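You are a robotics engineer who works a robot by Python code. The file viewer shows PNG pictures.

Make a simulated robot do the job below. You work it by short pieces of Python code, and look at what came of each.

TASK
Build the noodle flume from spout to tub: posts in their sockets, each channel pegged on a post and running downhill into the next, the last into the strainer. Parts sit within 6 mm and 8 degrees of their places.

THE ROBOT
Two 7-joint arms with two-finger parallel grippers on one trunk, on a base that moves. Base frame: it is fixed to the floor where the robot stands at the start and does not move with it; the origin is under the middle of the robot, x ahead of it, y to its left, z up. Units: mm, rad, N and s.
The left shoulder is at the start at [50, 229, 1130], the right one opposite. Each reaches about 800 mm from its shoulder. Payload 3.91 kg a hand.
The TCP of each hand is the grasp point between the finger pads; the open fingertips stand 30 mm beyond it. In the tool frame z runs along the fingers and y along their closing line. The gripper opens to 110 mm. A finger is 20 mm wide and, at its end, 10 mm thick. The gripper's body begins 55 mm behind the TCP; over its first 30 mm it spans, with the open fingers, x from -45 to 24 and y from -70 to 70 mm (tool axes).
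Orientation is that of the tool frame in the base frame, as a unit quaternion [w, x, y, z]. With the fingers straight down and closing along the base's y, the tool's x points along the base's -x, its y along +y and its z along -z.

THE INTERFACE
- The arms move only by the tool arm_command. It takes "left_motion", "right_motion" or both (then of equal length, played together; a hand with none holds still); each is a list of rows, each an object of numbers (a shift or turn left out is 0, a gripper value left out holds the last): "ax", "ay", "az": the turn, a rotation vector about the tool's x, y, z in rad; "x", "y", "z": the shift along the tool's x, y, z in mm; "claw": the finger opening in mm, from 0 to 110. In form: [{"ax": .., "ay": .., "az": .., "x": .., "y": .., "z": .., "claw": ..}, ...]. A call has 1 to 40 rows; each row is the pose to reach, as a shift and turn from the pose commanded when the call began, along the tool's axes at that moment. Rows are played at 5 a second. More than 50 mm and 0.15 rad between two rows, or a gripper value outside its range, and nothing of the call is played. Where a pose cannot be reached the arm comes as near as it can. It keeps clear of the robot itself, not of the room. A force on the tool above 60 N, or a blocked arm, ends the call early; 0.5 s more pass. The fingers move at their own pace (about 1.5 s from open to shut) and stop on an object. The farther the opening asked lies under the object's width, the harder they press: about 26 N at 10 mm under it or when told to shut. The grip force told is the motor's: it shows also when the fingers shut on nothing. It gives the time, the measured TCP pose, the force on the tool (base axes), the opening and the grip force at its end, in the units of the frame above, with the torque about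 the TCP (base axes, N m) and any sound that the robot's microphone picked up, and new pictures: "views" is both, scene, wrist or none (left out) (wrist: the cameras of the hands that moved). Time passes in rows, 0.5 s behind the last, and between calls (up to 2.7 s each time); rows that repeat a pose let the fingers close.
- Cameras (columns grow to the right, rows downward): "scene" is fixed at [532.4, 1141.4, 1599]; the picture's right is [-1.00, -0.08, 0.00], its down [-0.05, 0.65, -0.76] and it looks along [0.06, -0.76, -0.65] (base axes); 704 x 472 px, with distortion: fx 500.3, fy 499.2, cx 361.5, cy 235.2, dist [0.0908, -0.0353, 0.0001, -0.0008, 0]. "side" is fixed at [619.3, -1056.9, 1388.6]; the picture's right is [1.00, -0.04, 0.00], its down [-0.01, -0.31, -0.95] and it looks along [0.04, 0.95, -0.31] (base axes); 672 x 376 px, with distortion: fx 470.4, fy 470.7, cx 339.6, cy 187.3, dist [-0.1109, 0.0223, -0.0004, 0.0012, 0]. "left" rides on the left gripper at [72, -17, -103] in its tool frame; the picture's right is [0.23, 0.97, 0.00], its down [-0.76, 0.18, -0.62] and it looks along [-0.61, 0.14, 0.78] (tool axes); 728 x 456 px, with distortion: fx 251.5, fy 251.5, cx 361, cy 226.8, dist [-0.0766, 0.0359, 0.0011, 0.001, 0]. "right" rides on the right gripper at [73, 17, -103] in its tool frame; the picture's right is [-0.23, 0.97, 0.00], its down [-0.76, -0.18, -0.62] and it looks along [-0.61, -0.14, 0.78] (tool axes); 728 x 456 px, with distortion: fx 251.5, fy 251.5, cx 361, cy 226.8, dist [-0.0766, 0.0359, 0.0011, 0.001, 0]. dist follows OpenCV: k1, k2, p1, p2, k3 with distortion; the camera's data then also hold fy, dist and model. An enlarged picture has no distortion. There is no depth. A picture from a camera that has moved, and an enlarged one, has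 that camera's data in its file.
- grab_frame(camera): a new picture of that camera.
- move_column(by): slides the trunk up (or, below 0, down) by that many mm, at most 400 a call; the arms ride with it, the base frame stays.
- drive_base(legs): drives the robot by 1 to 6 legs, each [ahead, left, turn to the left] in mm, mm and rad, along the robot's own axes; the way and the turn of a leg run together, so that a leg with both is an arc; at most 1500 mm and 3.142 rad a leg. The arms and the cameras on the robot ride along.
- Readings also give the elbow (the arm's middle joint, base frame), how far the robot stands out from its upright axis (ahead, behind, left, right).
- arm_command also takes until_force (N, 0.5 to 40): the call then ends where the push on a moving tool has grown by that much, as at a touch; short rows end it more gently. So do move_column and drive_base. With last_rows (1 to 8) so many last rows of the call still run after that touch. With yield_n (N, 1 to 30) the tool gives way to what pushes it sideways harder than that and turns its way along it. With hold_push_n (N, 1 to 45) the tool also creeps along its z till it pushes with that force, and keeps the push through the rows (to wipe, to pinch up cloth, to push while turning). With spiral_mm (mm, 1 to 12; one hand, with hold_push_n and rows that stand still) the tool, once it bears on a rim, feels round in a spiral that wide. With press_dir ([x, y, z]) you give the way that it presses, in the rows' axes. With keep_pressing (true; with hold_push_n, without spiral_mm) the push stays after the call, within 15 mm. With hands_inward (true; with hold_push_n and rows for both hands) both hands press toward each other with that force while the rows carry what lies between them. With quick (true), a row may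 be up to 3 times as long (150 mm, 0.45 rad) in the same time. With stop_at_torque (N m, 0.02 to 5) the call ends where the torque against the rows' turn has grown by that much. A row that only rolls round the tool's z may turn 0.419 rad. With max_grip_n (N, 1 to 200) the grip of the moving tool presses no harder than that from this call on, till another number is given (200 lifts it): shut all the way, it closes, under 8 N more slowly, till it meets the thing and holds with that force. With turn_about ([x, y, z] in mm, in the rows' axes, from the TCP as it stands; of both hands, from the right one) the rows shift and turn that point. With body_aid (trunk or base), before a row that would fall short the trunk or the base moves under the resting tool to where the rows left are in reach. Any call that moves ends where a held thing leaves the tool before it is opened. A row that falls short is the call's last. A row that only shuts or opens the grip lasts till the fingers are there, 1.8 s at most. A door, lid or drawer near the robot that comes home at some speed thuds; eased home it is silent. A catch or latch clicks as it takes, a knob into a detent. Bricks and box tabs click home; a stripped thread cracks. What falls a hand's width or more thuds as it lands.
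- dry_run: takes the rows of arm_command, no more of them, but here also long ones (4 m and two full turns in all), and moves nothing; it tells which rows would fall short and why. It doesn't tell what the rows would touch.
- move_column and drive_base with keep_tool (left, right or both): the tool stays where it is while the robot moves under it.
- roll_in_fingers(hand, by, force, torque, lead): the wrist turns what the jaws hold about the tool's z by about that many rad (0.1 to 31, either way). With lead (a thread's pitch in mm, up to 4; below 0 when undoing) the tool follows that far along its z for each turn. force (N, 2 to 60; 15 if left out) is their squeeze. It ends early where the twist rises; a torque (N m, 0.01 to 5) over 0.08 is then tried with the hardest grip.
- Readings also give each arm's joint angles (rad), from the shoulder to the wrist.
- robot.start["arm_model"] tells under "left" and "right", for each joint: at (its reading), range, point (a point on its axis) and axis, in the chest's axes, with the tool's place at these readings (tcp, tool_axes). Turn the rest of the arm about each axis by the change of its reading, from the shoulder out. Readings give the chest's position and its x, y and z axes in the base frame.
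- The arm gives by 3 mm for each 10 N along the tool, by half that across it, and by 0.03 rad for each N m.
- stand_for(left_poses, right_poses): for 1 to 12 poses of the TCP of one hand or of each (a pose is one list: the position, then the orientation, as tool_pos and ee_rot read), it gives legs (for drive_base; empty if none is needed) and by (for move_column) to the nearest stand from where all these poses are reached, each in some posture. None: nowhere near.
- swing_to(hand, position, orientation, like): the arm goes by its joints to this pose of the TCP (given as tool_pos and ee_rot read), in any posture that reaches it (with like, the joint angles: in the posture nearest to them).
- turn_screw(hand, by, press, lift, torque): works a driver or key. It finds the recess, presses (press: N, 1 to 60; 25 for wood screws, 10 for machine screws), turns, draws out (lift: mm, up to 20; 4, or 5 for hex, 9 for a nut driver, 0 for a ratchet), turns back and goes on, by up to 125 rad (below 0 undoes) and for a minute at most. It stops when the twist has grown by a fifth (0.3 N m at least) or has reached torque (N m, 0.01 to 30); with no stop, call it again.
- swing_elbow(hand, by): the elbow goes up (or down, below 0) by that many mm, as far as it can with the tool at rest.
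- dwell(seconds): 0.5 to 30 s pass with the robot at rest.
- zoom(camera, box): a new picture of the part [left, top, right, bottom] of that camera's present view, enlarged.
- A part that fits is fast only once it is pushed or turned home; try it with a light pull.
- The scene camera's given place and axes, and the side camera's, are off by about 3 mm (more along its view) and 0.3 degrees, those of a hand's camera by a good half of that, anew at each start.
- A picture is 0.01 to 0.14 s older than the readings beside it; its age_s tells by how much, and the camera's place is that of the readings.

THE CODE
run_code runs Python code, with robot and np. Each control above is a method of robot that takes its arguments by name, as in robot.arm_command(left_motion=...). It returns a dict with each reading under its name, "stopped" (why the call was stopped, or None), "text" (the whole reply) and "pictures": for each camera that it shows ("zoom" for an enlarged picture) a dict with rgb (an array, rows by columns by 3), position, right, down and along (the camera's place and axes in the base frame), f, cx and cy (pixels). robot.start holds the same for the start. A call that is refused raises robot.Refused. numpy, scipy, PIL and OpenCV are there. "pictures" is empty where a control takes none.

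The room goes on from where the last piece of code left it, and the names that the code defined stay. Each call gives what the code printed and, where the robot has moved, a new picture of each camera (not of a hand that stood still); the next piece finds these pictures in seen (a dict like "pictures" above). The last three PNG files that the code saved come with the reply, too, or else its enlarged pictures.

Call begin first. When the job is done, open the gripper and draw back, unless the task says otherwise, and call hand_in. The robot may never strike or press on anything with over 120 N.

Request:
begin()

```text
The code runs in /workdir/runs/start0.
time: 0.0
left_tool_pos: [442.6, 341.7, 1188.0]
left_ee_rot: [0.0, 0.0, 1.0, 0.0]
left_ft_force: [-0.3, 0.7, 0.1]
left_moment: [0.01, 0.02, 0.01]
left_opening: 110.2
left_gripper_force: 0.1
left_joint angles: [-0.438, 2.36, 0.663, 1.48, 2.264, -1.688, 0.382]
left_elbow: [159.1, 441.0, 1330.7]
right_tool_pos: [350.5, -17.6, 1273.2]
right_ee_rot: [0.0, 0.0, 1.0, 0.0]
right_ft_force: [0.0, -1.0, -0.6]
right_moment: [0.0, 0.01, 0.0]
right_opening: 109.9
right_gripper_force: 0.1
right_joint angles: [2.239, 0.22, -1.33, 1.382, -0.939, 2.011, -1.751]
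right_elbow: [287.9, -278.5, 1323.7]
trunk travel left (down, up): [-350.0, 153.0]
robot x, y, heading: [-2.1, -0.6, -0.002]
stands out: [487.0, 295.0, 511.0, 344.0]
chest position: [-0.8, 1.0, 1131.0]
chest axes: [[1.0, 0.0, 0.0], [0.0, 1.0, 0.0], [0.0, 0.0, 1.0]]
at 0 s; pictures: scene, right, left, side
```

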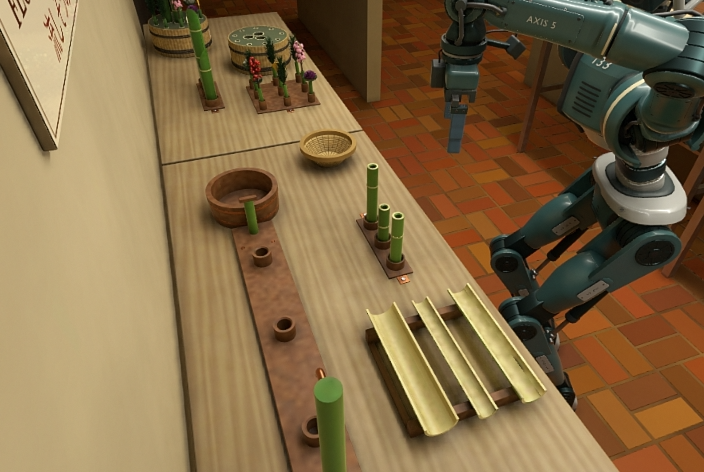

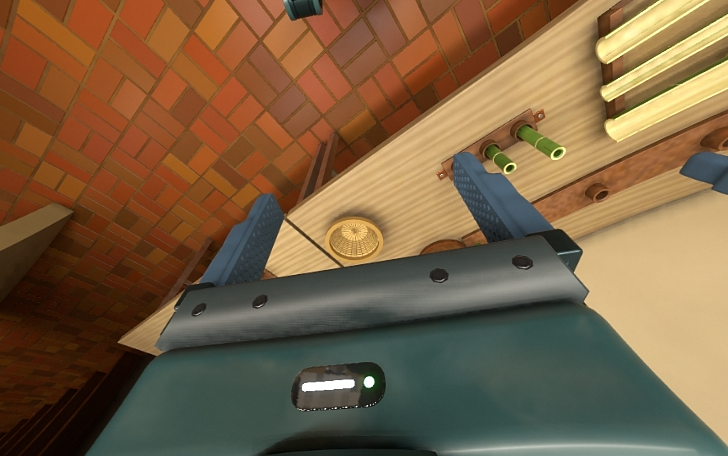

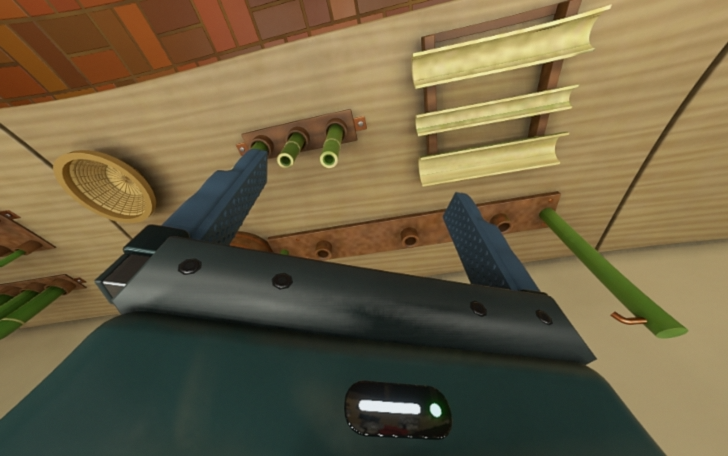

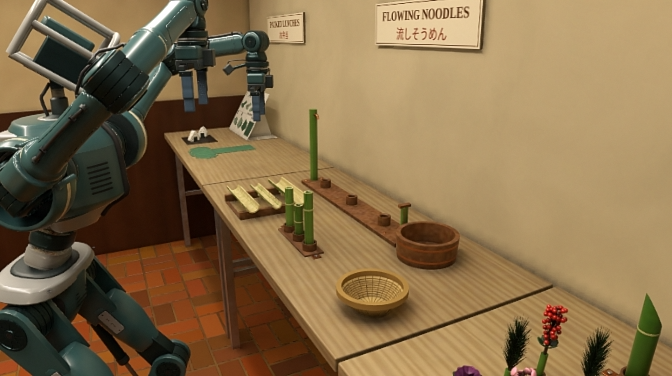

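```python
import numpy as np, cv2
from PIL import Image
print(robot.start.keys())
print(robot.start['text'] if 'text' in robot.start else '')
for k,v in robot.start['pictures'].items():
    print(k,{a:(b if a!='rgb' else b.shape) for a,b in v.items()})
print(robot.start['arm_model'])
def save(p,name):
    Image.fromarray(np.asarray(p['rgb']).astype(np.uint8)).save(name)
z=robot.zoom(camera='scene',box=[340,270,570,450]); save(z['pictures']['zoom'],'z1.png'); print({a:(b if a!='rgb' else b.shape) for a,b in z['pictures']['zoom'].items()})
z=robot.zoom(camera='scene',box=[190,110,430,300]); save(z['pictures']['zoom'],'z2.png')
z=robot.zoom(camera='side',box=[210,95,470,325]); save(z['pictures']['zoom'],'z3.png')
```

```text
dict_keys(['stopped', 'text', 'time', 'left_tool_pos', 'left_ee_rot', 'left_ft_force', 'left_moment', 'left_opening', 'left_gripper_force', 'left_joint angles', 'left_elbow', 'right_tool_pos', 'right_ee_rot', 'right_ft_force', 'right_moment', 'right_opening', 'right_gripper_force', 'right_joint angles', 'right_elbow', 'trunk travel left (down, up)', 'robot x, y, heading', 'stands out', 'chest position', 'chest axes', 'pictures', 'arm_model'])
time: 0.0
left_tool_pos: [442.6, 341.7, 1188.0]
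left_ee_rot: [0.0, 0.0, 1.0, 0.0]
left_ft_force: [-0.3, 0.7, 0.1]
left_moment: [0.01, 0.02, 0.01]
left_opening: 110.2
left_gripper_force: 0.1
left_joint angles: [-0.438, 2.36, 0.663, 1.48, 2.264, -1.688, 0.382]
left_elbow: [159.1, 441.0, 1330.7]
right_tool_pos: [350.5, -17.6, 1273.2]
right_ee_rot: [0.0, 0.0, 1.0, 0.0]
right_ft_force: [0.0, -1.0, -0.6]
right_moment: [0.0, 0.01, 0.0]
right_opening: 109.9
right_gripper_force: 0.1
right_joint angles: [2.239, 0.22, -1.33, 1.382, -0.939, 2.011, -1.751]
right_elbow: [287.9, -278.5, 1323.7]
trunk travel left (down, up): [-350.0, 153.0]
robot x, y, heading: [-2.1, -0.6, -0.002]
stands out: [487.0, 295.0, 511.0, 344.0]
chest position: [-0.8, 1.0, 1131.0]
chest axes: [[1.0, 0.0, 0.0], [0.0, 1.0, 0.0], [0.0, 0.0, 1.0]]
scene {'position': array([ 532.4, 1141.4, 1599. ]), 'right': array([-0.9968, -0.0802,  0.    ]), 'down': array([-0.0522,  0.6485, -0.7594]), 'along': array([ 0.0609, -0.7569, -0.6506]), 'f': 500.3, 'cx': 361.5, 'cy': 235.2, 'fy': 499.2, 'dist': array([ 0.0908, -0.0353,  0.0001, -0.0008,  0.    ]), 'model': 'radial', 'age_s': 0.093, 'rgb': (472, 704, 3)}
right {'position': array([ 278.1,   -1.5, 1375.9]), 'right': array([0.2263, 0.9741, 0.0012]), 'down': array([ 0.7615, -0.1777,  0.6232]), 'along': array([ 0.6073, -0.1402, -0.782 ]), 'f': 251.5, 'cx': 361.0, 'cy': 226.8, 'fy': 251.5, 'dist': array([-0.0766,  0.0359,  0.0011,  0.001 ,  0.    ]), 'model': 'radial', 'age_s': 0.098, 'rgb': (456, 728, 3)}
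left {'position': array([ 369.4,  324.6, 1291.4]), 'right': array([-2.273e-01,  9.738e-01, -6.000e-04]), 'down': array([0.7616, 0.1782, 0.623 ]), 'along': array([ 0.6068,  0.1412, -0.7822]), 'f': 251.5, 'cx': 361.0, 'cy': 226.8, 'fy': 251.5, 'dist': array([-0.0766,  0.0359,  0.0011,  0.001 ,  0.    ]), 'model': 'radial', 'age_s': 0.111, 'rgb': (456, 728, 3)}
side {'position': array([  619.3, -1056.9,  1388.6]), 'right': array([ 0.9991, -0.0426,  0.    ]), 'down': array([-0.013 , -0.3053, -0.9522]), 'along': array([ 0.0406,  0.9513, -0.3056]), 'f': 470.4, 'cx': 339.6, 'cy': 187.3, 'fy': 470.7, 'dist': array([-0.1109,  0.0223, -0.0004,  0.0012,  0.    ]), 'model': 'radial', 'age_s': 0.093, 'rgb': (376, 672, 3)}
{'left': {'at': [-0.4379, 2.36003, 0.6627, 1.47917, 2.26387, -1.68738, 0.38258], 'range': [[-1.15192, 2.96706], [-0.40143, 2.56563], [-2.56563, 2.56563], [0.03491, 2.51327], [-2.86234, 2.86234], [-2.00713, 2.00713], [-3.00197, 3.00197]], 'point': [[50.0, 164.6, 0.0], [50.0, 229.0, 0.0], [78.0, 294.5, 59.8], [161.3, 438.6, 200.4], [254.1, 417.9, 224.3], [442.1, 342.4, 248.1], [442.1, 342.4, 193.1]], 'axis': [[0.0, -1.0, 0.0], [0.9056, 0.0, -0.424], [-0.301, -0.7044, -0.6428], [0.3217, 0.5596, -0.7638], [-0.9215, 0.3704, -0.1167], [-0.3729, -0.9279, -0.0003], [-0.0004, -0.0001, 1.0]], 'slides': [False, False, False, False, False, False, False], 'tcp': [442.1, 342.4, 58.1], 'tool_axes': [[-1.0, -0.0005, -0.0004], [-0.0005, 1.0, 0.0001], [0.0004, 0.0001, -1.0]]}, 'right': {'at': [2.23926, 0.22009, -1.33012, 1.3816, -0.93934, 2.00992, -1.75126], 'range': [[-1.15192, 2.96706], [-0.40143, 2.56563], [-2.56563, 2.56563], [0.03491, 2.51327], [-2.86234, 2.86234], [-2.00713, 2.00713], [-3.00197, 3.00197]], 'point': [[50.0, -164.6, 0.0], [50.0, -229.0, 0.0], [121.2, -249.3, 56.2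], [287.8, -277.7, 193.9], [318.4, -200.2, 245.5], [351.5, -18.7, 332.5], [351.5, -18.6, 277.5]], 'axis': [[0.0, -1.0, 0.0], [0.6197, 0.0, -0.7848], [0.7659, -0.2184, 0.6048], [-0.6427, -0.2326, 0.7299], [0.1624, 0.8897, 0.4266], [-0.9837, 0.1796, -0.0001], [0.0004, 0.0015, -1.0]], 'slides': [False, False, False, False, False, False, False], 'tcp': [351.6, -18.4, 142.5], 'tool_axes': [[-1.0, 0.0002, -0.0004], [0.0002, 1.0, 0.0015], [0.0004, 0.0015, -1.0]]}}
{'position': array([ 532.4, 1141.4, 1599. ]), 'right': array([-0.9968, -0.0802,  0.    ]), 'down': array([-0.0522,  0.6485, -0.7594]), 'along': array([ 0.0609, -0.7569, -0.6506]), 'f': 1334.1, 'cx': 106.3, 'cy': -91.7, 'age_s': 0.093, 'rgb': (474, 704, 3)}
at 0 s; pictures: z1.png, z2.png, z3.png
```

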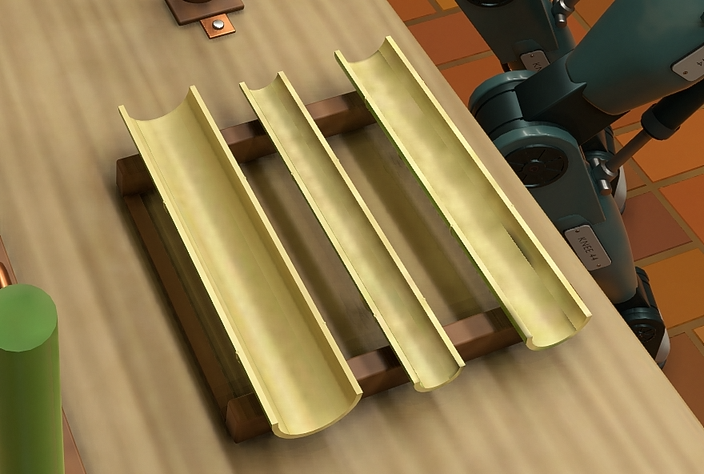

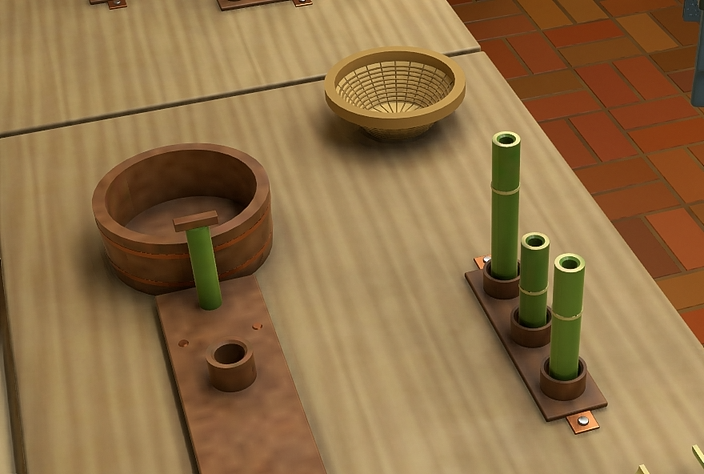

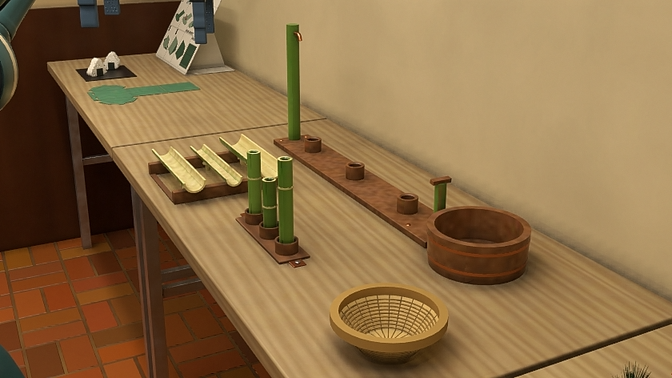

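```python
from scipy.spatial.transform import Rotation as Rot
np.set_printoptions(precision=2,suppress=True)
def ray(p,u,v):
    f=p['f']; fy=p.get('fy',f)
    K=np.array([[f,0,p['cx']],[0,fy,p['cy']],[0,0,1.]])
    d=p.get('dist',None)
    if d is None: x,y=(u-p['cx'])/f,(v-p['cy'])/fy
    else:
        x,y=cv2.undistortPointsIter(np.array([[[u,v]]],float),K,np.array(d,float),None,None,(3,100,1e-9))[0,0]
    r=x*np.array(p['right'])+y*np.array(p['down'])+np.array(p['along'])
    return np.array(p['position'],float),r/np.linalg.norm(r)
def proj(p,X):
    X=np.atleast_2d(np.array(X,float))-np.array(p['position'])
    c=np.stack([X@p['right'],X@p['down'],X@p['along']],1)
    f=p['f']; fy=p.get('fy',f)
    K=np.array([[f,0,p['cx']],[0,fy,p['cy']],[0,0,1.]])
    d=np.array(p.get('dist',np.zeros(5)),float)
    return cv2.projectPoints(c,np.zeros(3),np.zeros(3),K,d)[0][:,0]
def onz(p,u,v,z):
    o,r=ray(p,u,v); return o+r*(z-o[2])/r[2]
def tri(*obs):
    A=np.zeros((3,3));b=np.zeros(3);rs=[]
    for p,u,v in obs:
        o,r=ray(p,u,v);M=np.eye(3)-np.outer(r,r);A+=M;b+=M@o;rs.append((o,M))
    X=np.linalg.solve(A,b)
    return X,np.array([np.linalg.norm(M@(X-o)) for o,M in rs])
P={}
def zm(cam,box,name):
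    z=robot.zoom(camera=cam,box=box)['pictures']['zoom']; P[name]=z; save(z,name+'.png'); return z
for k,v in robot.start['pictures'].items(): P['s_'+k]=v
zm('side',[215,170,325,235],'a1')
zm('left',[400,0,620,200],'a2')
zm('side',[290,100,420,230],'a3')
```

```text
at 0 s; pictures: a1.png, a2.png, a3.png
```

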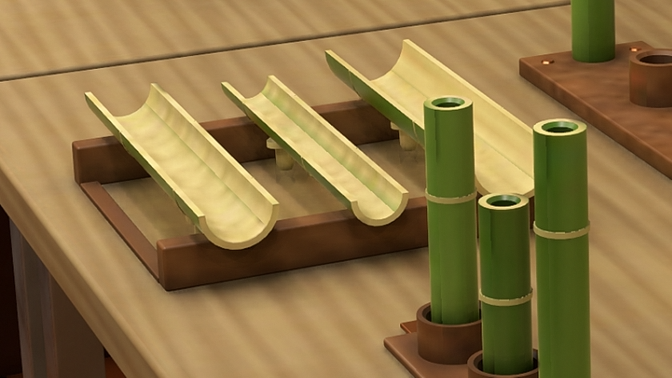

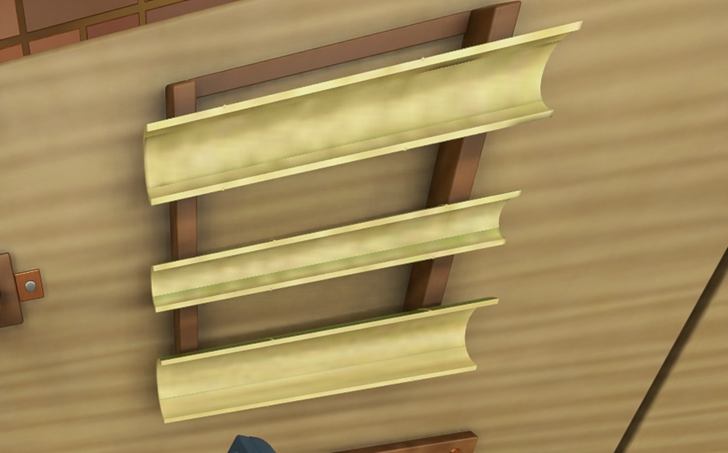

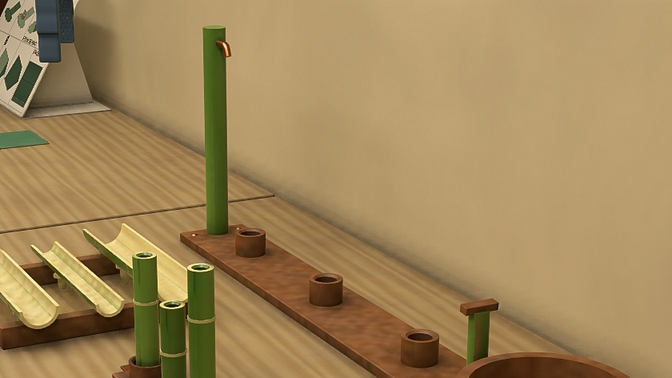

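```python
zm('side',[240,180,296,212],'b1')
zm('scene',[345,150,435,295],'b2')
zm('side',[270,175,340,265],'b3')
```

```text
at 0 s; pictures: b1.png, b2.png, b3.png
```

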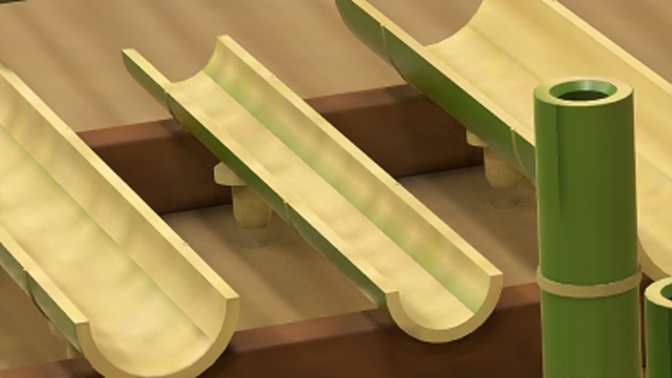

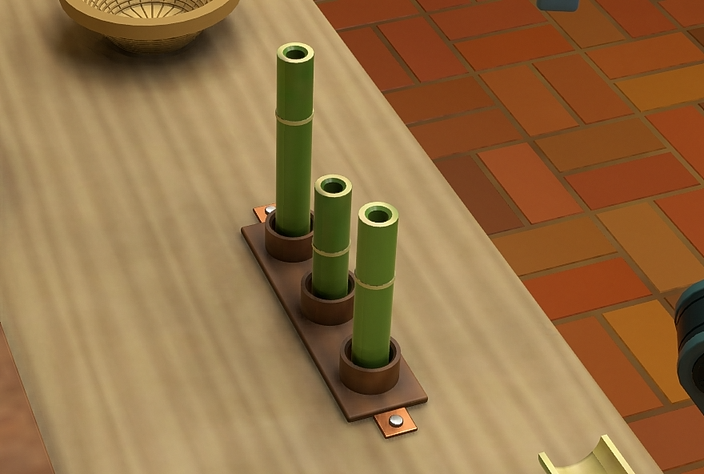

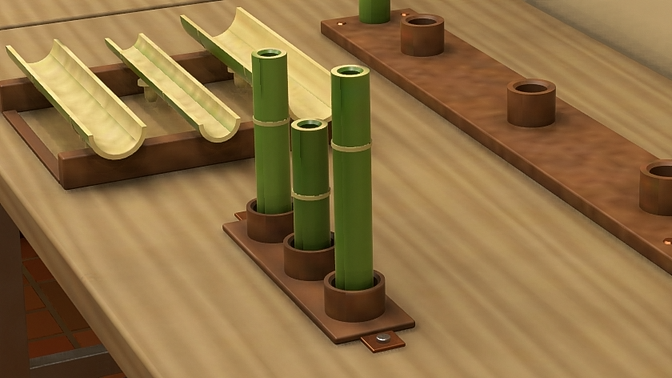

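```python
for n,a,b in [('tall',(295.5,51.5),(350.5,71.5)),('short',(333.5,185),(310,124.5)),('mid',(378.5,213.5),(269.5,53.5))]:
    print(n,tri((P['b2'],*a),(P['b3'],*b)))
print('screw +y', onz(P['b2'],396,421,800))
print('ch narrow corners', tri((P['a1'],222,83),(seen['scene'] if False else P['s_scene'],496,410)))
zm('scene',[215,225,335,345],'c1')
zm('scene',[260,350,380,470],'c2')
zm('side',[330,185,470,320],'c3')
```

```text
tall (array([585.06, 177.04, 979.35]), array([0.53, 0.53]))
short (array([553.77, 246.5 , 917.46]), array([0.69, 0.69]))
mid (array([522.5 , 314.9 , 948.38]), array([0.51, 0.51]))
screw +y [502.05 353.66 800.  ]
ch narrow corners (array([348.37, 683.42, 846.04]), array([1.52, 1.52]))
at 0 s; pictures: c1.png, c2.png, c3.png
```

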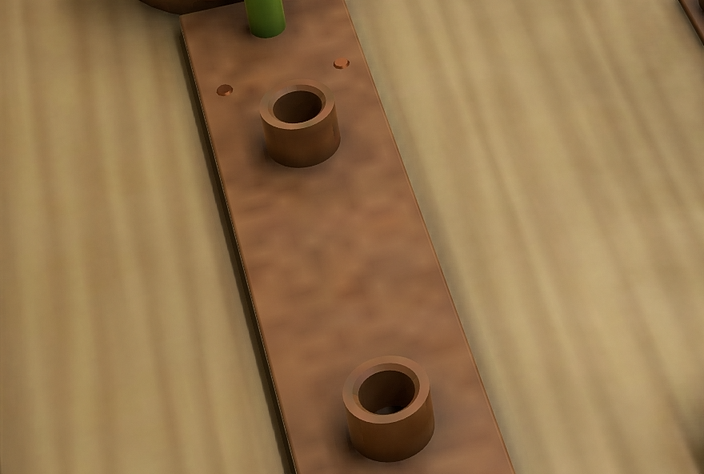

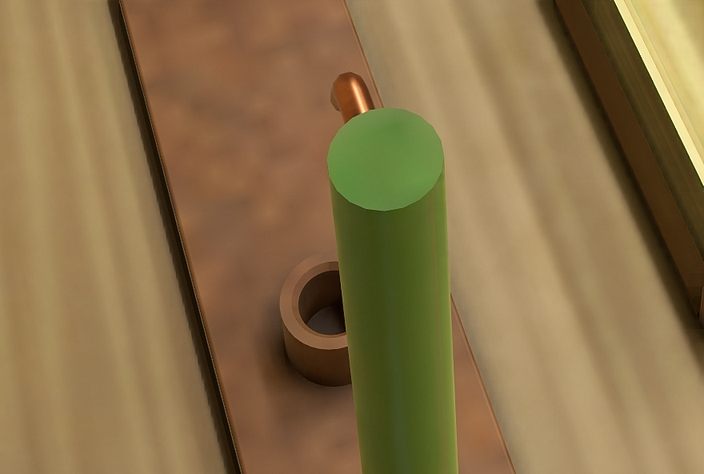

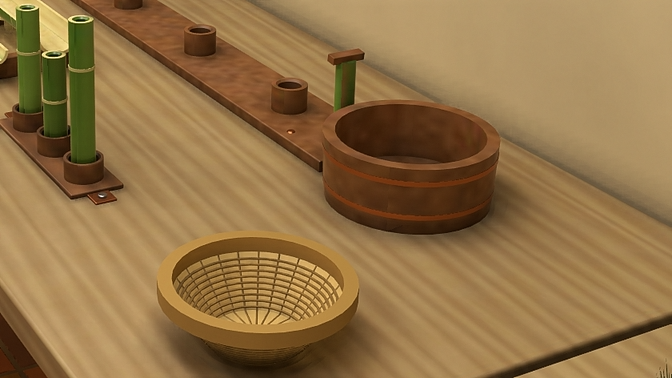

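```python
zm('side',[300,160,400,230],'d1')
zm('side',[375,190,470,275],'d2')
zm('scene',[200,155,300,245],'d3')
print('S3',tri((P['c1'],297.5,104),(P['c3'],290,85)),tri((P['c1'],297.5,104),(P['a3'],420,336)))
print('S2',tri((P['c1'],387,389),(P['a3'],326,278)))
print('S1',tri((P['c2'],329,301),(P['a3'],250.5,232.5)))
print('spout top',tri((P['c2'],386,159),(P['a3'],214.5,27)))
print('spout tip',tri((P['c2'],340,98),(P['a3'],228,56)))
print('bolt',tri((P['c1'],342,63),(P['c3'],291,131)))
print('screw -y',tri((P['b2'],271,210),(P['b3'],382,338)))
```

```text
S3 (array([821.17, 335.25, 843.42]), array([0.33, 0.33])) (array([820.85, 335.79, 843.87]), array([0.19, 0.19]))
S2 (array([730.07, 535.29, 844.77]), array([0.5, 0.5]))
S1 (array([640.22, 734.63, 844.54]), array([0.4, 0.4]))
spout top (array([ 593.43,  836.51, 1111.8 ]), array([0.39, 0.39]))
spout tip (array([ 612.85,  796.18, 1078.24]), array([0.75, 0.75]))
bolt (array([813.86, 266.96, 815.15]), array([0.45, 0.45]))
screw -y (array([603.91, 135.41, 805.32]), array([0.02, 0.02]))
at 0 s; pictures: d1.png, d2.png, d3.png
```

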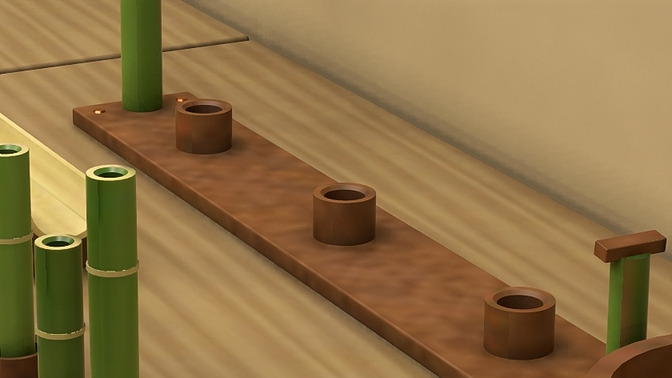

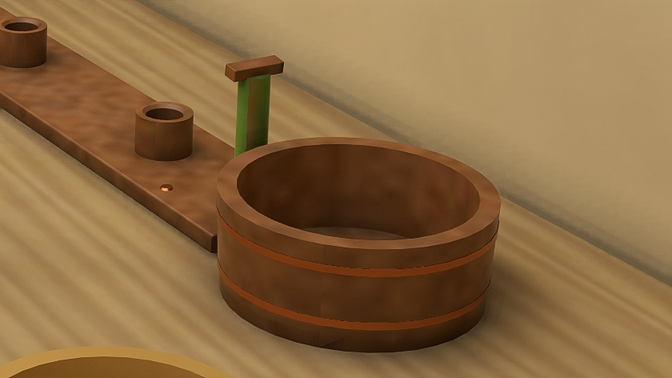

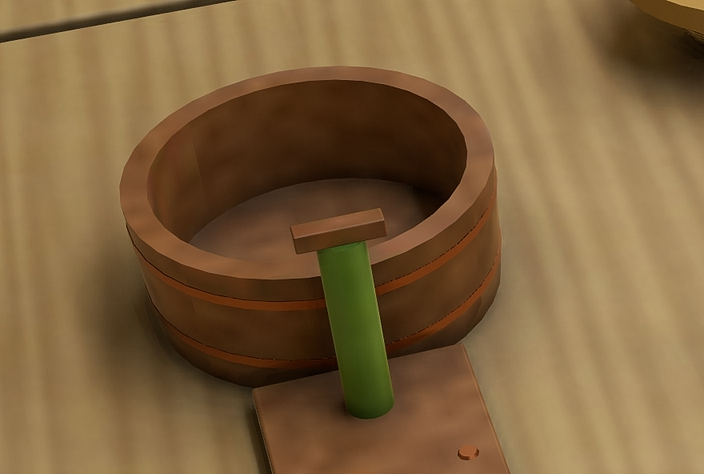

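```python
print('bar top corners')
print(tri((P['d3'],382,208),(P['d2'],236,71)))
print(tri((P['d3'],291,226),(P['d2'],283,62)))
print(tri((P['d3'],385,221),(P['d2'],226,65)))
print(tri((P['d3'],295,239),(P['d2'],273,56)))
def circfit(obs,c0,r0):
    from scipy.optimize import least_squares
    def res(x):
        out=[]
        for p,pts in obs:
            for u,v in pts:
                X=onz(p,u,v,x[2]); out.append(np.hypot(X[0]-x[0],X[1]-x[1])-x[3])
        return out
    s=least_squares(res,[*c0,r0]); return s.x,np.abs(s.fun).max()
print('tub outer',circfit([(P['d3'],[(120,193),(335,66),(494,150),(270,279),(170,258),(430,236),(200,95)]),(P['d2'],[(216,190),(345,137),(501,200),(370,249)])],[900,150,870],90))
print('tub inner',circfit([(P['d3'],[(148,188),(335,80),(467,150),(270,259)]),(P['d2'],[(237,186),(345,144),(479,198),(370,239)])],[900,150,870],80))
zm('scene',[290,120,370,180],'e1')
zm('side',[325,260,420,325],'e2')
zm('scene',[355,275,555,445],'e3')
```

```text
bar top corners
(array([850.79, 222.81, 916.74]), array([0.86, 0.86]))
(array([886.15, 239.68, 916.83]), array([0.02, 0.02]))
(array([846.29, 233.41, 917.43]), array([0.34, 0.34]))
(array([881.37, 249.92, 917.59]), array([0.12, 0.12]))
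tub outer (array([914.74, 130.58, 870.63,  88.21]), np.float64(1.2042153170455947))
tub inner (array([914.37, 130.58, 870.96,  74.8 ]), np.float64(0.6101884818734362))
at 0 s; pictures: e1.png, e2.png, e3.png
```

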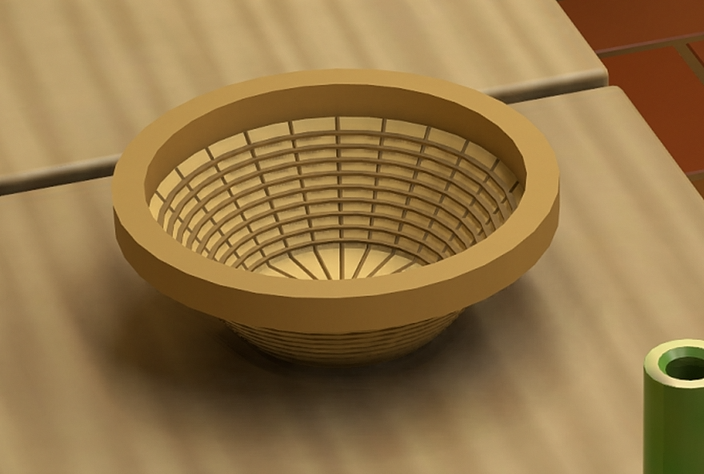

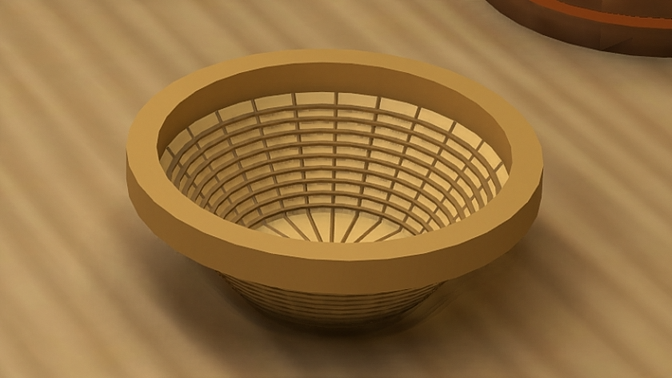

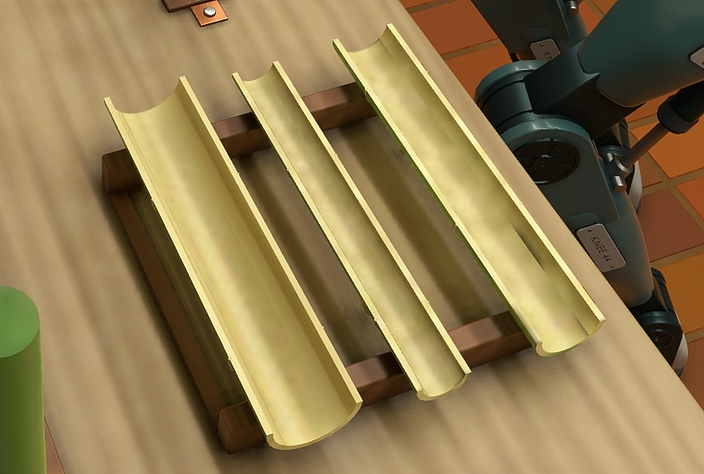

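```python
print('str outer',circfit([(P['e1'],[(113,185),(338,68),(559,175),(338,297)]),(P['e2'],[(126,150),(335,48),(543,162),(335,261)])],[680,-50,860],80))
print('str inner',circfit([(P['e1'],[(145,183),(338,84),(526,175),(338,280)]),(P['e2'],[(157,148),(335,62),(512,158),(335,243)])],[680,-50,860],70))
# channel rim corners: scene e3, side a1, left a2
C={}
def T(n,*o):
    X,e=tri(*o); C[n]=X; print(n,X,e)
T('M_far_near',(P['e3'],602,321),(P['a1'],88,93),(P['a2'],582,24))
T('M_far_wall',(P['e3'],539,344),(P['a1'],154,84),(P['a2'],552,113))
T('M_lo_near',(P['e3'],390,24),(P['a1'],201,218),(P['a2'],147,127))
T('M_lo_wall',(P['e3'],336,40),(P['a1'],275,205),(P['a2'],151,203))
T('N_far_near',(P['e3'],468,373),(P['a1'],224,82),(P['a2'],520,193))
T('N_far_wall',(P['e3'],419,391),(P['a1'],273,75),(P['a2'],504,241))
T('N_lo_near',(P['e3'],276,61),(P['a1'],353,202),(P['a2'],154,269))
T('N_lo_wall',(P['e3'],235,73),(P['a1'],406,194),(P['a2'],157,309))
T('W_far_near',(P['e3'],359,402),(P['a1'],327,51),(P['a2'],498,301))
T('W_far_wall',(P['e3'],269,435),(P['a1'],406,40),(P['a2'],475,369))
T('W_lo_near',(P['e3'],182,77),(P['a2'],162,363))
T('W_lo_wall',(P['e3'],107,97),(P['a2'],166,420))
for k in 'NMW':
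    f=(C[k+'_far_near']+C[k+'_far_wall'])/2; l=(C[k+'_lo_near']+C[k+'_lo_wall'])/2
    d=l-f
    print(k,f,l,np.linalg.norm(d),np.degrees(np.arctan2(d[1],d[0])),np.degrees(np.arcsin(d[2]/np.linalg.norm(d))),np.linalg.norm(C[k+'_far_near']-C[k+'_far_wall']),np.linalg.norm(C[k+'_lo_near']-C[k+'_lo_wall']))
```

```text
str outer (array([ 732.09, -126.37,  856.81,   82.19]), np.float64(0.9198079236237646))
str inner (array([ 732.28, -126.14,  856.58,   70.15]), np.float64(0.8635976457342025))
M_far_near [266.56 643.75 851.87] [1.36 1.36 2.32]
M_far_wall [306.62 661.87 851.52] [1.59 1.73 2.81]
M_lo_near [374.13 405.43 852.01] [1.97 0.58 2.28]
M_lo_wall [414.46 424.24 852.24] [2.34 1.14 3.1 ]
N_far_near [349.62 680.99 846.33] [1.79 1.78 3.02]
N_far_wall [379.57 694.47 846.16] [2.2  1.91 2.98]
N_lo_near [457.19 443.54 846.79] [1.91 0.91 2.61]
N_lo_wall [486.32 457.15 846.33] [1.75 0.42 1.81]
W_far_near [415.96 711.33 858.19] [1.64 1.97 3.07]
W_far_wall [467.61 734.86 858.17] [2.29 2.13 3.78]
W_lo_near [524.22 474.03 857.23] [1.91 1.91]
W_lo_wall [574.46 497.29 857.85] [1.23 1.23]
N [364.6  687.73 846.25] [471.76 450.34 846.56] 260.45059768058496 -65.70451168006738 0.0684803050093705 32.84666048565991 32.15611185965082
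M [286.59 652.81 851.7 ] [394.29 414.84 852.13] 261.21354502362345 -65.64950655980684 0.0942876218732697 43.9658067443914 44.499162915047535
W [441.78 723.09 858.18] [549.34 485.66 857.54] 260.66003315630275 -65.62977581904286 -0.14028321958963666 56.75374363948212 55.3646873968526
at 0 s; pictures: none, as the robot has not moved
```

```python
ang=np.radians(-65.67)
U=np.array([np.cos(ang),np.sin(ang),0]); W=np.array([-U[1],U[0],0]); Z=np.array([0,0,1.])
def uw(X): X=np.array(X,float); return np.array([X@U,X@W,X[2]])
def xyz(u,w,z): return u*U+w*W+z*Z
print('edge',uw(onz(P['e1'],620,87,800)),uw(onz(P['s_scene'],615,470,800)),uw(onz(P['s_side'],336,360,800)),uw(onz(P['s_side'],199,186,800)))
for n,X in dict(S1=[640.22,734.63,844.5],S2=[730.07,535.29,844.7],S3=[821,335.5,843.6],tub=[914.5,130.6,870.8],strn=[732.2,-126.2,856.7],tall=[585.06,177.04,979.35],short=[553.77,246.5,917.46],mid=[522.5,314.9,948.38],sp=[593.43,836.51,1111.8],tip=[612.85,796.18,1078.24]).items(): print(n,uw(X))
for k in C: print(k,uw(C[k]))
def onw(p,u,v,w):
    o,r=ray(p,u,v); return o+r*(w-o@W)/(r@W)
for px in [(240,165),(240,187),(251,222),(253,240)]: print(px,uw(onw(P['b1'],*px,615.5)))
print('leg bottom',uw(onz(P['s_side'],236,348,0)),uw(onz(P['s_side'],188,246,0)))
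zm('side',[0,170,340,376],'f1')
zm('scene',[460,130,704,450],'f2')
```

```text
edge [541.76 458.18 800.  ] [-604.01  459.43  800.  ] [547.99 459.1  800.  ] [-699.23  438.66  800.  ]
S1 [-405.62  886.02  844.5 ]
S2 [-186.97  885.77  844.7 ]
S3 [ 32.54 886.31 843.6 ]
tub [257.77 887.09 870.8 ]
strn [416.65 615.18 856.7 ]
tall [ 79.72 606.04 979.35]
short [  3.54 606.14 917.46]
mid [-71.67 605.83 948.38]
sp [-517.73  885.36 1111.8 ]
tip [-472.98  886.44 1078.24]
M_far_near [-476.76  508.11  851.87]
M_far_wall [-476.77  552.07  851.52]
M_lo_near [-215.29  507.94  852.01]
M_lo_wall [-215.81  552.43  852.24]
N_far_near [-476.47  599.13  846.33]
N_far_wall [-476.41  631.98  846.16]
N_lo_near [-215.79  599.32  846.79]
N_lo_wall [-216.19  631.47  846.33]
W_far_near [-476.78  672.08  858.19]
W_far_wall [-476.95  728.83  858.17]
W_lo_near [-215.96  672.96  857.23]
W_lo_wall [-216.45  728.32  857.85]
(240, 165) [-415.37  615.5   823.52]
(240, 187) [-416.71  615.5   815.65]
(251, 222) [-406.67  615.5   806.85]
(253, 240) [-405.55  615.5   801.09]
leg bottom [-648.2  521.9    0. ] [-1919.69   518.28     0.  ]
at 0 s; pictures: f1.png, f2.png
```

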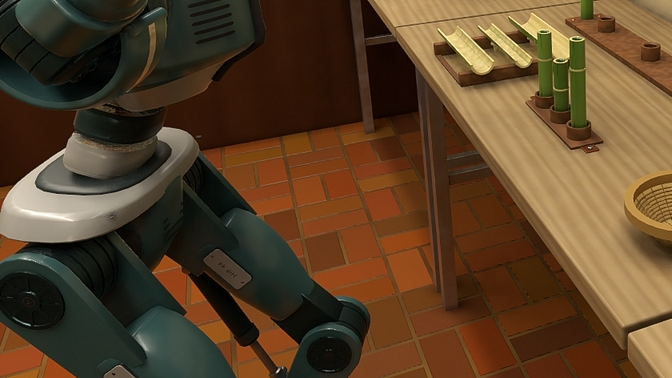

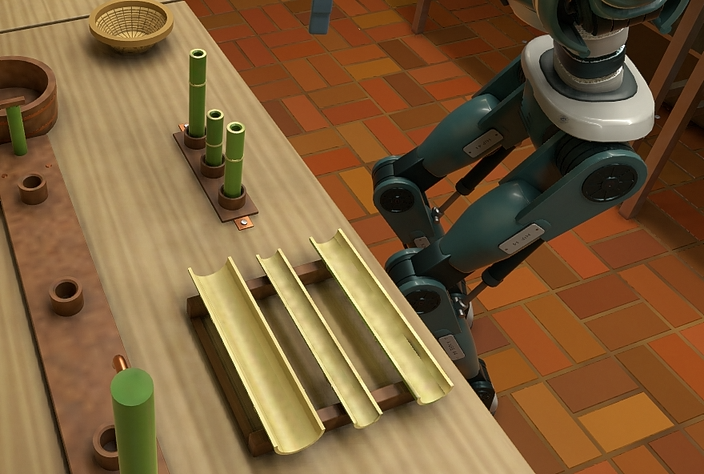

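```python
def ony(p,u,v,y):
    o,r=ray(p,u,v); return o+r*(y-o[1])/r[1]
print('pelvis front',ony(P['f1'],198,150,0),'chest front',ony(P['f1'],265,45,0),ony(P['f1'],215,85,0))
print('knee L',ony(P['f1'],328,356,100),ony(P['f1'],368,330,120),ony(P['f2'],425,302,190))
print('thigh',ony(P['f1'],255,215,130),ony(P['f1'],200,155,130))
def quat(R): q=Rot.from_matrix(R).as_quat(); return [float(q[3]),float(q[0]),float(q[1]),float(q[2])]
def mat(q): return Rot.from_quat([q[1],q[2],q[3],q[0]]).as_matrix()
def Rdown(xdir):
    x=np.array(xdir,float); x/=np.linalg.norm(x); z=-Z; return np.stack([x,np.cross(z,x),z],1)
def pose(p,R): return [float(a) for a in p]+quat(R)
for nm,xd in [('+U',U),('-U',-U),('-W',-W)]:
    R=Rdown(xd)
    r=robot.stand_for(left_poses=[pose(xyz(-405,886,1030),R),pose(xyz(-187,886,950),R),pose(xyz(33,886,900),R),pose(xyz(80,606,960),R),pose(xyz(-346,530,860),R)])
    print(nm,r['text'])
```

```text
pelvis front [ 47.29   0.   878.92] chest front [ 162.72    0.   1035.47] [ 86.47   0.   977.81]
knee L [148.3  100.   436.45] [214.44 120.   471.82] [136.3  190.   444.12]
thigh [ 49.68 130.   696.26] [-21.37 130.   807.34]
+U legs: [[225.0, 75.0, 0.0], [0.0, 0.0, -0.262]]
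by: 0.0
-U legs: [[225.0, 75.0, 0.0], [0.0, 0.0, -0.262]]
by: 0.0
-W legs: [[225.0, 75.0, 0.0], [0.0, 0.0, -0.262]]
by: 0.0
at 0 s; pictures: scene, side
```

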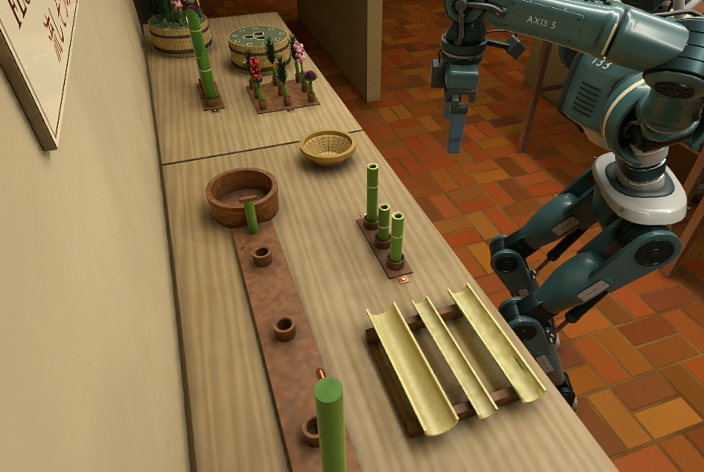

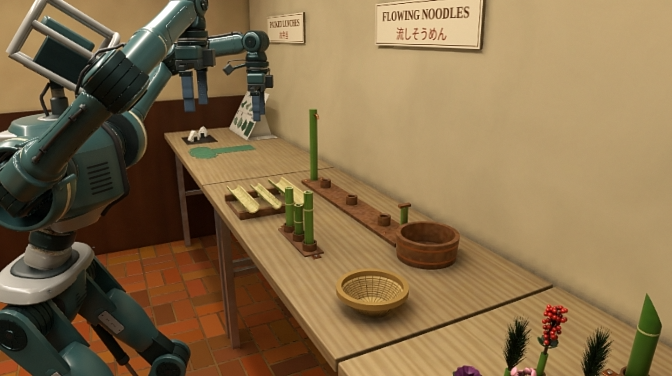

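```python
ST={}
def upd(r):
    for k,v in r.items():
        if k not in('pictures','text'): ST[k]=v
    return r
upd(robot.start)
def brief(r,hands=('left','right')):
    print('t',r.get('time'),'stopped',r.get('stopped'))
    for h in hands:
        if h+'_tool_pos' in r:
            R=mat(r[h+'_ee_rot'])
            print(' ',h,'uwz',uw(r[h+'_tool_pos']),'x',uw(R[:,0]).round(3).tolist(),'z',uw(R[:,2]).round(3).tolist(),'F',uw(r[h+'_ft_force']),'M',uw(r[h+'_moment']),'open',r[h+'_opening'],'gf',r[h+'_gripper_force'],'elb',uw(r[h+'_elbow']).round(),'q',r[h+'_joint angles'])
HW=np.arctan2(W[1],W[0])
r=upd(robot.drive_base(legs=[[0,0,HW],[200,0,0]]))
print(r['text'])
```

```text
time: 3.1
left_tool_pos: [447.0, 574.7, 1188.1]
left_ee_rot: [0.001, -0.209, 0.978, 0.0]
left_ft_force: [0.1, -0.4, 0.2]
left_moment: [0.02, 0.0, -0.01]
left_opening: 110.2
left_gripper_force: 0.0
left_joint angles: [-0.438, 2.36, 0.663, 1.48, 2.264, -1.688, 0.382]
left_elbow: [151.5, 547.4, 1332.2]
right_tool_pos: [510.7, 209.3, 1272.9]
right_ee_rot: [0.0, -0.208, 0.978, 0.001]
right_ft_force: [-0.2, 0.8, -0.5]
right_moment: [0.01, 0.0, 0.01]
right_opening: 109.9
right_gripper_force: 0.1
right_joint angles: [2.239, 0.22, -1.33, 1.382, -0.939, 2.011, -1.751]
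right_elbow: [560.1, -53.3, 1323.4]
trunk travel left (down, up): [-350.0, 153.0]
robot x, y, heading: [182.8, 78.6, 0.423]
stands out: [488.0, 295.0, 511.0, 344.0]
chest position: [183.3, 83.0, 1129.8]
chest axes: [[0.9128, 0.4084, -0.0006], [-0.4084, 0.9128, 0.0], [0.0005, 0.0003, 1.0]]
at 3 s; pictures: scene, right, left, side
```

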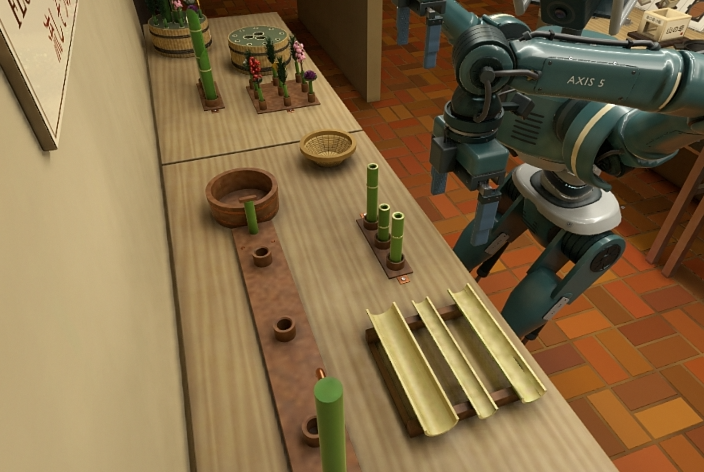

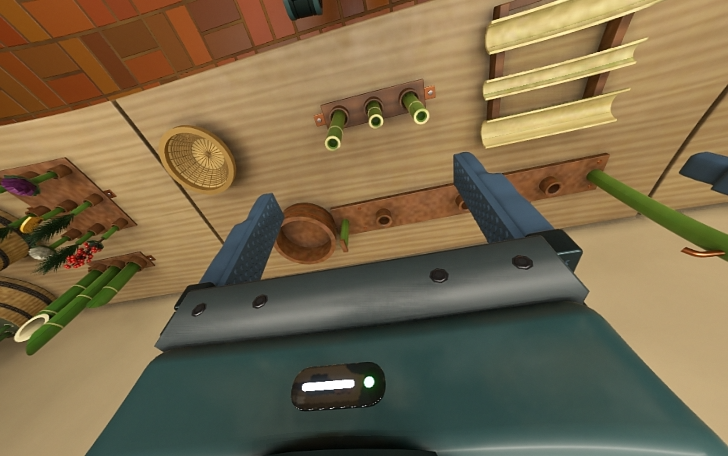

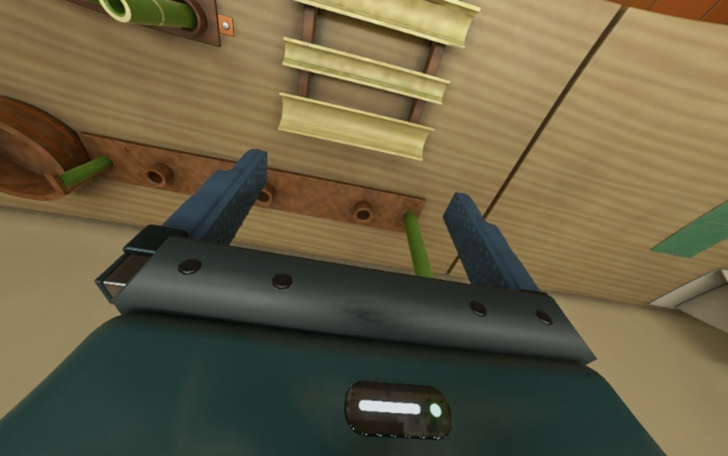

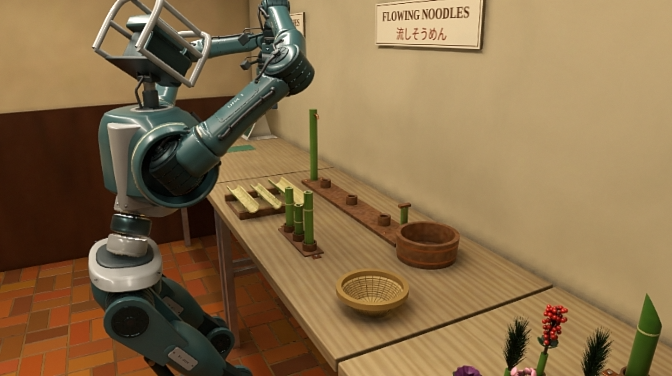

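```python
r=upd(robot.drive_base(legs=[[110,0,0]]))
brief(r); print(uw([*r['robot x, y, heading'][:2],0]), r['robot x, y, heading'], uw(r['chest position']))
def cur(h): return np.array(ST[h+'_tool_pos'],float),mat(ST[h+'_ee_rot'])
def rows_to(h,wps,step=35,astep=0.12,claw=None,hold=0):
    p0,R0=cur(h); rows=[]; pa,Ra=p0,R0
    for wp in wps:
        pb=np.array(wp[0],float); Rb=wp[1] if wp[1] is not None else Ra
        rv=Rot.from_matrix(Ra.T@Rb).as_rotvec()
        n=max(1,int(np.ceil(np.linalg.norm(pb-pa)/step)),int(np.ceil(np.linalg.norm(rv)/astep)))
        for i in range(1,n+1):
            t=i/n; p=pa+(pb-pa)*t; R=Ra@Rot.from_rotvec(rv*t).as_matrix()
            d=R0.T@(p-p0); a=Rot.from_matrix(R0.T@R).as_rotvec()
            row=dict(x=float(d[0]),y=float(d[1]),z=float(d[2]),ax=float(a[0]),ay=float(a[1]),az=float(a[2]))
            if claw is not None: row['claw']=float(claw)
            rows.append(row)
        pa,Ra=pb,Rb
    rows+= [dict(rows[-1]) for _ in range(hold)]
    return rows
def go(h,wps,step=35,astep=0.12,claw=None,hold=1,show=True,**kw):
    rows=rows_to(h,wps,step,astep,claw,hold)
    r=upd(robot.arm_command(**{h+'_motion':rows},**kw))
    if show: brief(r,(h,))
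    extra=[l for l in r['text'].split('\n') if not any(l.startswith(s) for s in ('left_','right_','time','trunk','robot x','stands','chest'))]
    if extra: print('   ',extra)
    return r
def dry(h,wps,step=35,astep=0.12):
    r=robot.dry_run(**{h+'_motion':rows_to(h,wps,step,astep)}); print(r['text']); return r
AM=robot.start['arm_model']
def fk(h,q,full=False):
    m=AM[h]; R=np.eye(3); t=np.zeros(3); pts=[]
    for i in range(7):
        a=np.array(m['axis'][i]); a=a/np.linalg.norm(a); p=np.array(m['point'][i])
        pts.append(R@p+t)
        Ri=Rot.from_rotvec(a*(q[i]-m['at'][i])).as_matrix()
        t=R@(p-Ri@p)+t; R=R@Ri
    tcp=R@np.array(m['tcp'])+t; Rt=R@np.array(m['tool_axes']).T
    return (tcp,Rt,pts) if full else (tcp,Rt)
def chest(): return np.array(ST['chest position']),np.array(ST['chest axes']).T
def ik(h,p,R,q0,ch=None,wreg=3.0):
    from scipy.optimize import least_squares
    cp,cR=ch or chest(); pl=cR.T@(np.array(p)-cp); Rl=cR.T@R
    rg=np.array(AM[h]['range']); q0=np.clip(np.array(q0,float),rg[:,0]+.031,rg[:,1]-.031)
    def res(q):
        a,b=fk(h,q); return np.r_[a-pl,200*Rot.from_matrix(Rl.T@b).as_rotvec(),wreg*(q-q0)]
    s=least_squares(res,q0,bounds=(rg[:,0]+.03,rg[:,1]-.03))
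    el=cR@fk(h,s.x,True)[2][3]+cp
    return s.x,float(np.linalg.norm(s.fun[:6])),uw(el)
for h in('left','right'):
    a,b=fk(h,ST[h+'_joint angles']); cp,cR=chest(); print(cR@a+cp,ST[h+'_tool_pos'])
for nm,xd in [('+U',U),('-U',-U),('-W',-W)]:
    for p in [(80,606,960),(-405,886,1020),(-187,886,940),(-346,530,850)]:
        print('L',nm,p,ik('left',xyz(*p),Rdown(xd),ST['left_joint angles']))
    for p in [(417,691,840),(258,810,870),(33,886,920),(3,606,900)]:
        print('R',nm,p,ik('right',xyz(*p),Rdown(xd),ST['right_joint angles']))
```

```text
t 4.7 stopped None
  left uwz [-340.62  755.42 1187.7 ] x [-0.004, -1.0, -0.002] z [0.0, 0.002, -1.0] F [-0.27  0.12 -0.1 ] M [-0.02  0.01 -0.01] open 110.2 gf 0.0 elb [-436.  472. 1332.] q [-0.438, 2.36, 0.663, 1.48, 2.264, -1.688, 0.382]
  right uwz [  20.72  661.62 1272.5 ] x [-0.006, -1.0, -0.0] z [-0.002, 0.0, -1.0] F [-0.18  0.08  0.2 ] M [-0.03 -0.01 -0.01] open 109.9 gf 0.1 elb [ 281.  600. 1327.] q [2.239, 0.22, -1.33, 1.382, -0.939, 2.011, -1.751]
[  2.87 314.12   0.  ] [287.4, 126.8, 0.42] [   0.41  311.6  1129.5 ]
[ 547.75  620.81 1187.12] [548.0, 621.6, 1187.7]
[ 612.57  254.62 1271.6 ] [611.4, 253.7, 1272.5]
L +U (80, 606, 960) (array([-1.12,  2.54,  1.23,  2.25,  1.93, -0.88,  2.97]), 137.39172016920926, array([-388.4 ,  605.38, 1238.48]))
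L +U (-405, 886, 1020) (array([-0.98,  2.54,  0.52,  0.97,  2.37, -1.36,  1.59]), 0.07307427313505618, array([-395.9 ,  589.51, 1259.4 ]))
L +U (-187, 886, 940) (array([-1.12,  2.54,  0.9 ,  1.49,  1.98, -1.08,  2.27]), 45.298932537045005, array([-391.04,  606.25, 1232.47]))
L +U (-346, 530, 850) (array([-0.14,  2.01, -0.54,  2.48,  1.33, -0.81,  2.48]), 8.977044818529253, array([-513.32,  397.51, 1248.03]))
R +U (417, 691, 840) (array([ 1.88,  1.1 , -2.54,  2.2 , -2.35,  1.15, -2.97]), 137.24650410762598, array([ 501.12,  508.7 , 1159.15]))
R +U (258, 810, 870) (array([ 2.03,  0.61, -2.54,  1.99, -1.98,  0.83, -2.97]), 101.74388656208006, array([ 399.45,  600.36, 1230.52]))
R +U (33, 886, 920) (array([ 2.04,  0.08, -2.38,  1.61, -1.57,  0.73, -2.97]), 107.92275477639089, array([ 241.99,  643.76, 1256.83]))
R +U (3, 606, 900) (array([ 1.65,  0.26, -1.77,  2.11, -1.6 ,  1.38, -2.87]), 0.09182574546326136, array([ 291.88,  664.41, 1148.84]))
L -U (80, 606, 960) (array([-1.12,  2.54,  1.26,  2.33,  1.78, -0.9 ,  0.08]), 133.75467163260558, array([-388.24,  605.23, 1239.07]))
L -U (-405, 886, 1020) (array([-1.08,  2.44,  0.81,  0.97,  2.12, -1.46, -1.47]), 0.1806647241472032, array([-416.6 ,  586.37, 1234.04]))
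L -U (-187, 886, 940) (array([-1.12,  2.54,  0.9 ,  1.5 ,  1.98, -1.08, -0.87]), 45.35698270536933, array([-391.03,  606.25, 1232.48]))
L -U (-346, 530, 850) (array([-1.06,  1.26,  0.71,  2.48,  1.21, -1.48, -0.88]), 9.018009101895442, array([-527.34,  298.28, 1075.05]))
R -U (417, 691, 840) (array([ 1.59,  1.4 , -1.92,  1.88, -1.67,  1.26, -1.09]), 0.13939304676395614, array([ 532.37,  430.06, 1124.21]))
R -U (258, 810, 870) (array([ 1.6 ,  0.82, -1.83,  1.59, -1.56,  1.33, -0.81]), 0.11930624132726761, array([ 444.42,  585.09, 1130.4 ]))
R -U (33, 886, 920) (array([ 1.66,  0.09, -1.83,  0.95, -1.35,  1.42, -0.74]), 0.07142861611630497, array([ 238.52,  670.48, 1150.7 ]))
R -U (3, 606, 900) (array([ 1.6 ,  0.27, -1.73,  2.11, -1.63,  1.42,  0.26]), 0.1825270873499716, array([ 294.36,  664.47, 1134.84]))
L -W (80, 606, 960) (array([-1.12,  2.54,  1.26,  2.33,  1.78, -0.9 ,  1.65]), 133.71212756870563, array([-388.24,  605.23, 1239.06]))
L -W (-405, 886, 1020) (array([-1.03,  2.48,  0.67,  0.97,  2.23, -1.41,  0.06]), 0.0834917555792116, array([-407.56,  587.55, 1246.64]))
L -W (-187, 886, 940) (array([-1.12,  2.54,  0.9 ,  1.49,  1.98, -1.08,  0.7 ]), 45.35213417606667, array([-391.03,  606.25, 1232.47]))
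L -W (-346, 530, 850) (array([-0.98,  1.22,  0.65,  2.48,  1.2 , -1.52,  0.67]), 8.96509627253556, array([-523.99,  294.13, 1063.1 ]))
R -W (417, 691, 840) (array([ 1.61,  1.4 , -1.94,  1.88, -1.67,  1.26, -2.66]), 0.11677570566992863, array([ 532.34,  430.25, 1124.9 ]))
R -W (258, 810, 870) (array([ 1.59,  0.82, -1.82,  1.59, -1.56,  1.34, -2.38]), 0.07368884978069086, array([ 444.62,  584.9 , 1129.57]))
R -W (33, 886, 920) (array([ 1.63,  0.09, -1.76,  0.95, -1.42,  1.45, -2.31]), 0.07001222792118557, array([ 240.54,  670.86, 1142.78]))
R -W (3, 606, 900) (array([ 1.63,  0.26, -1.76,  2.11, -1.61,  1.39, -1.3 ]), 0.09976215101935834, array([ 292.82,  664.5 , 1143.87]))
at 5 s; pictures: scene, right, left, side
```

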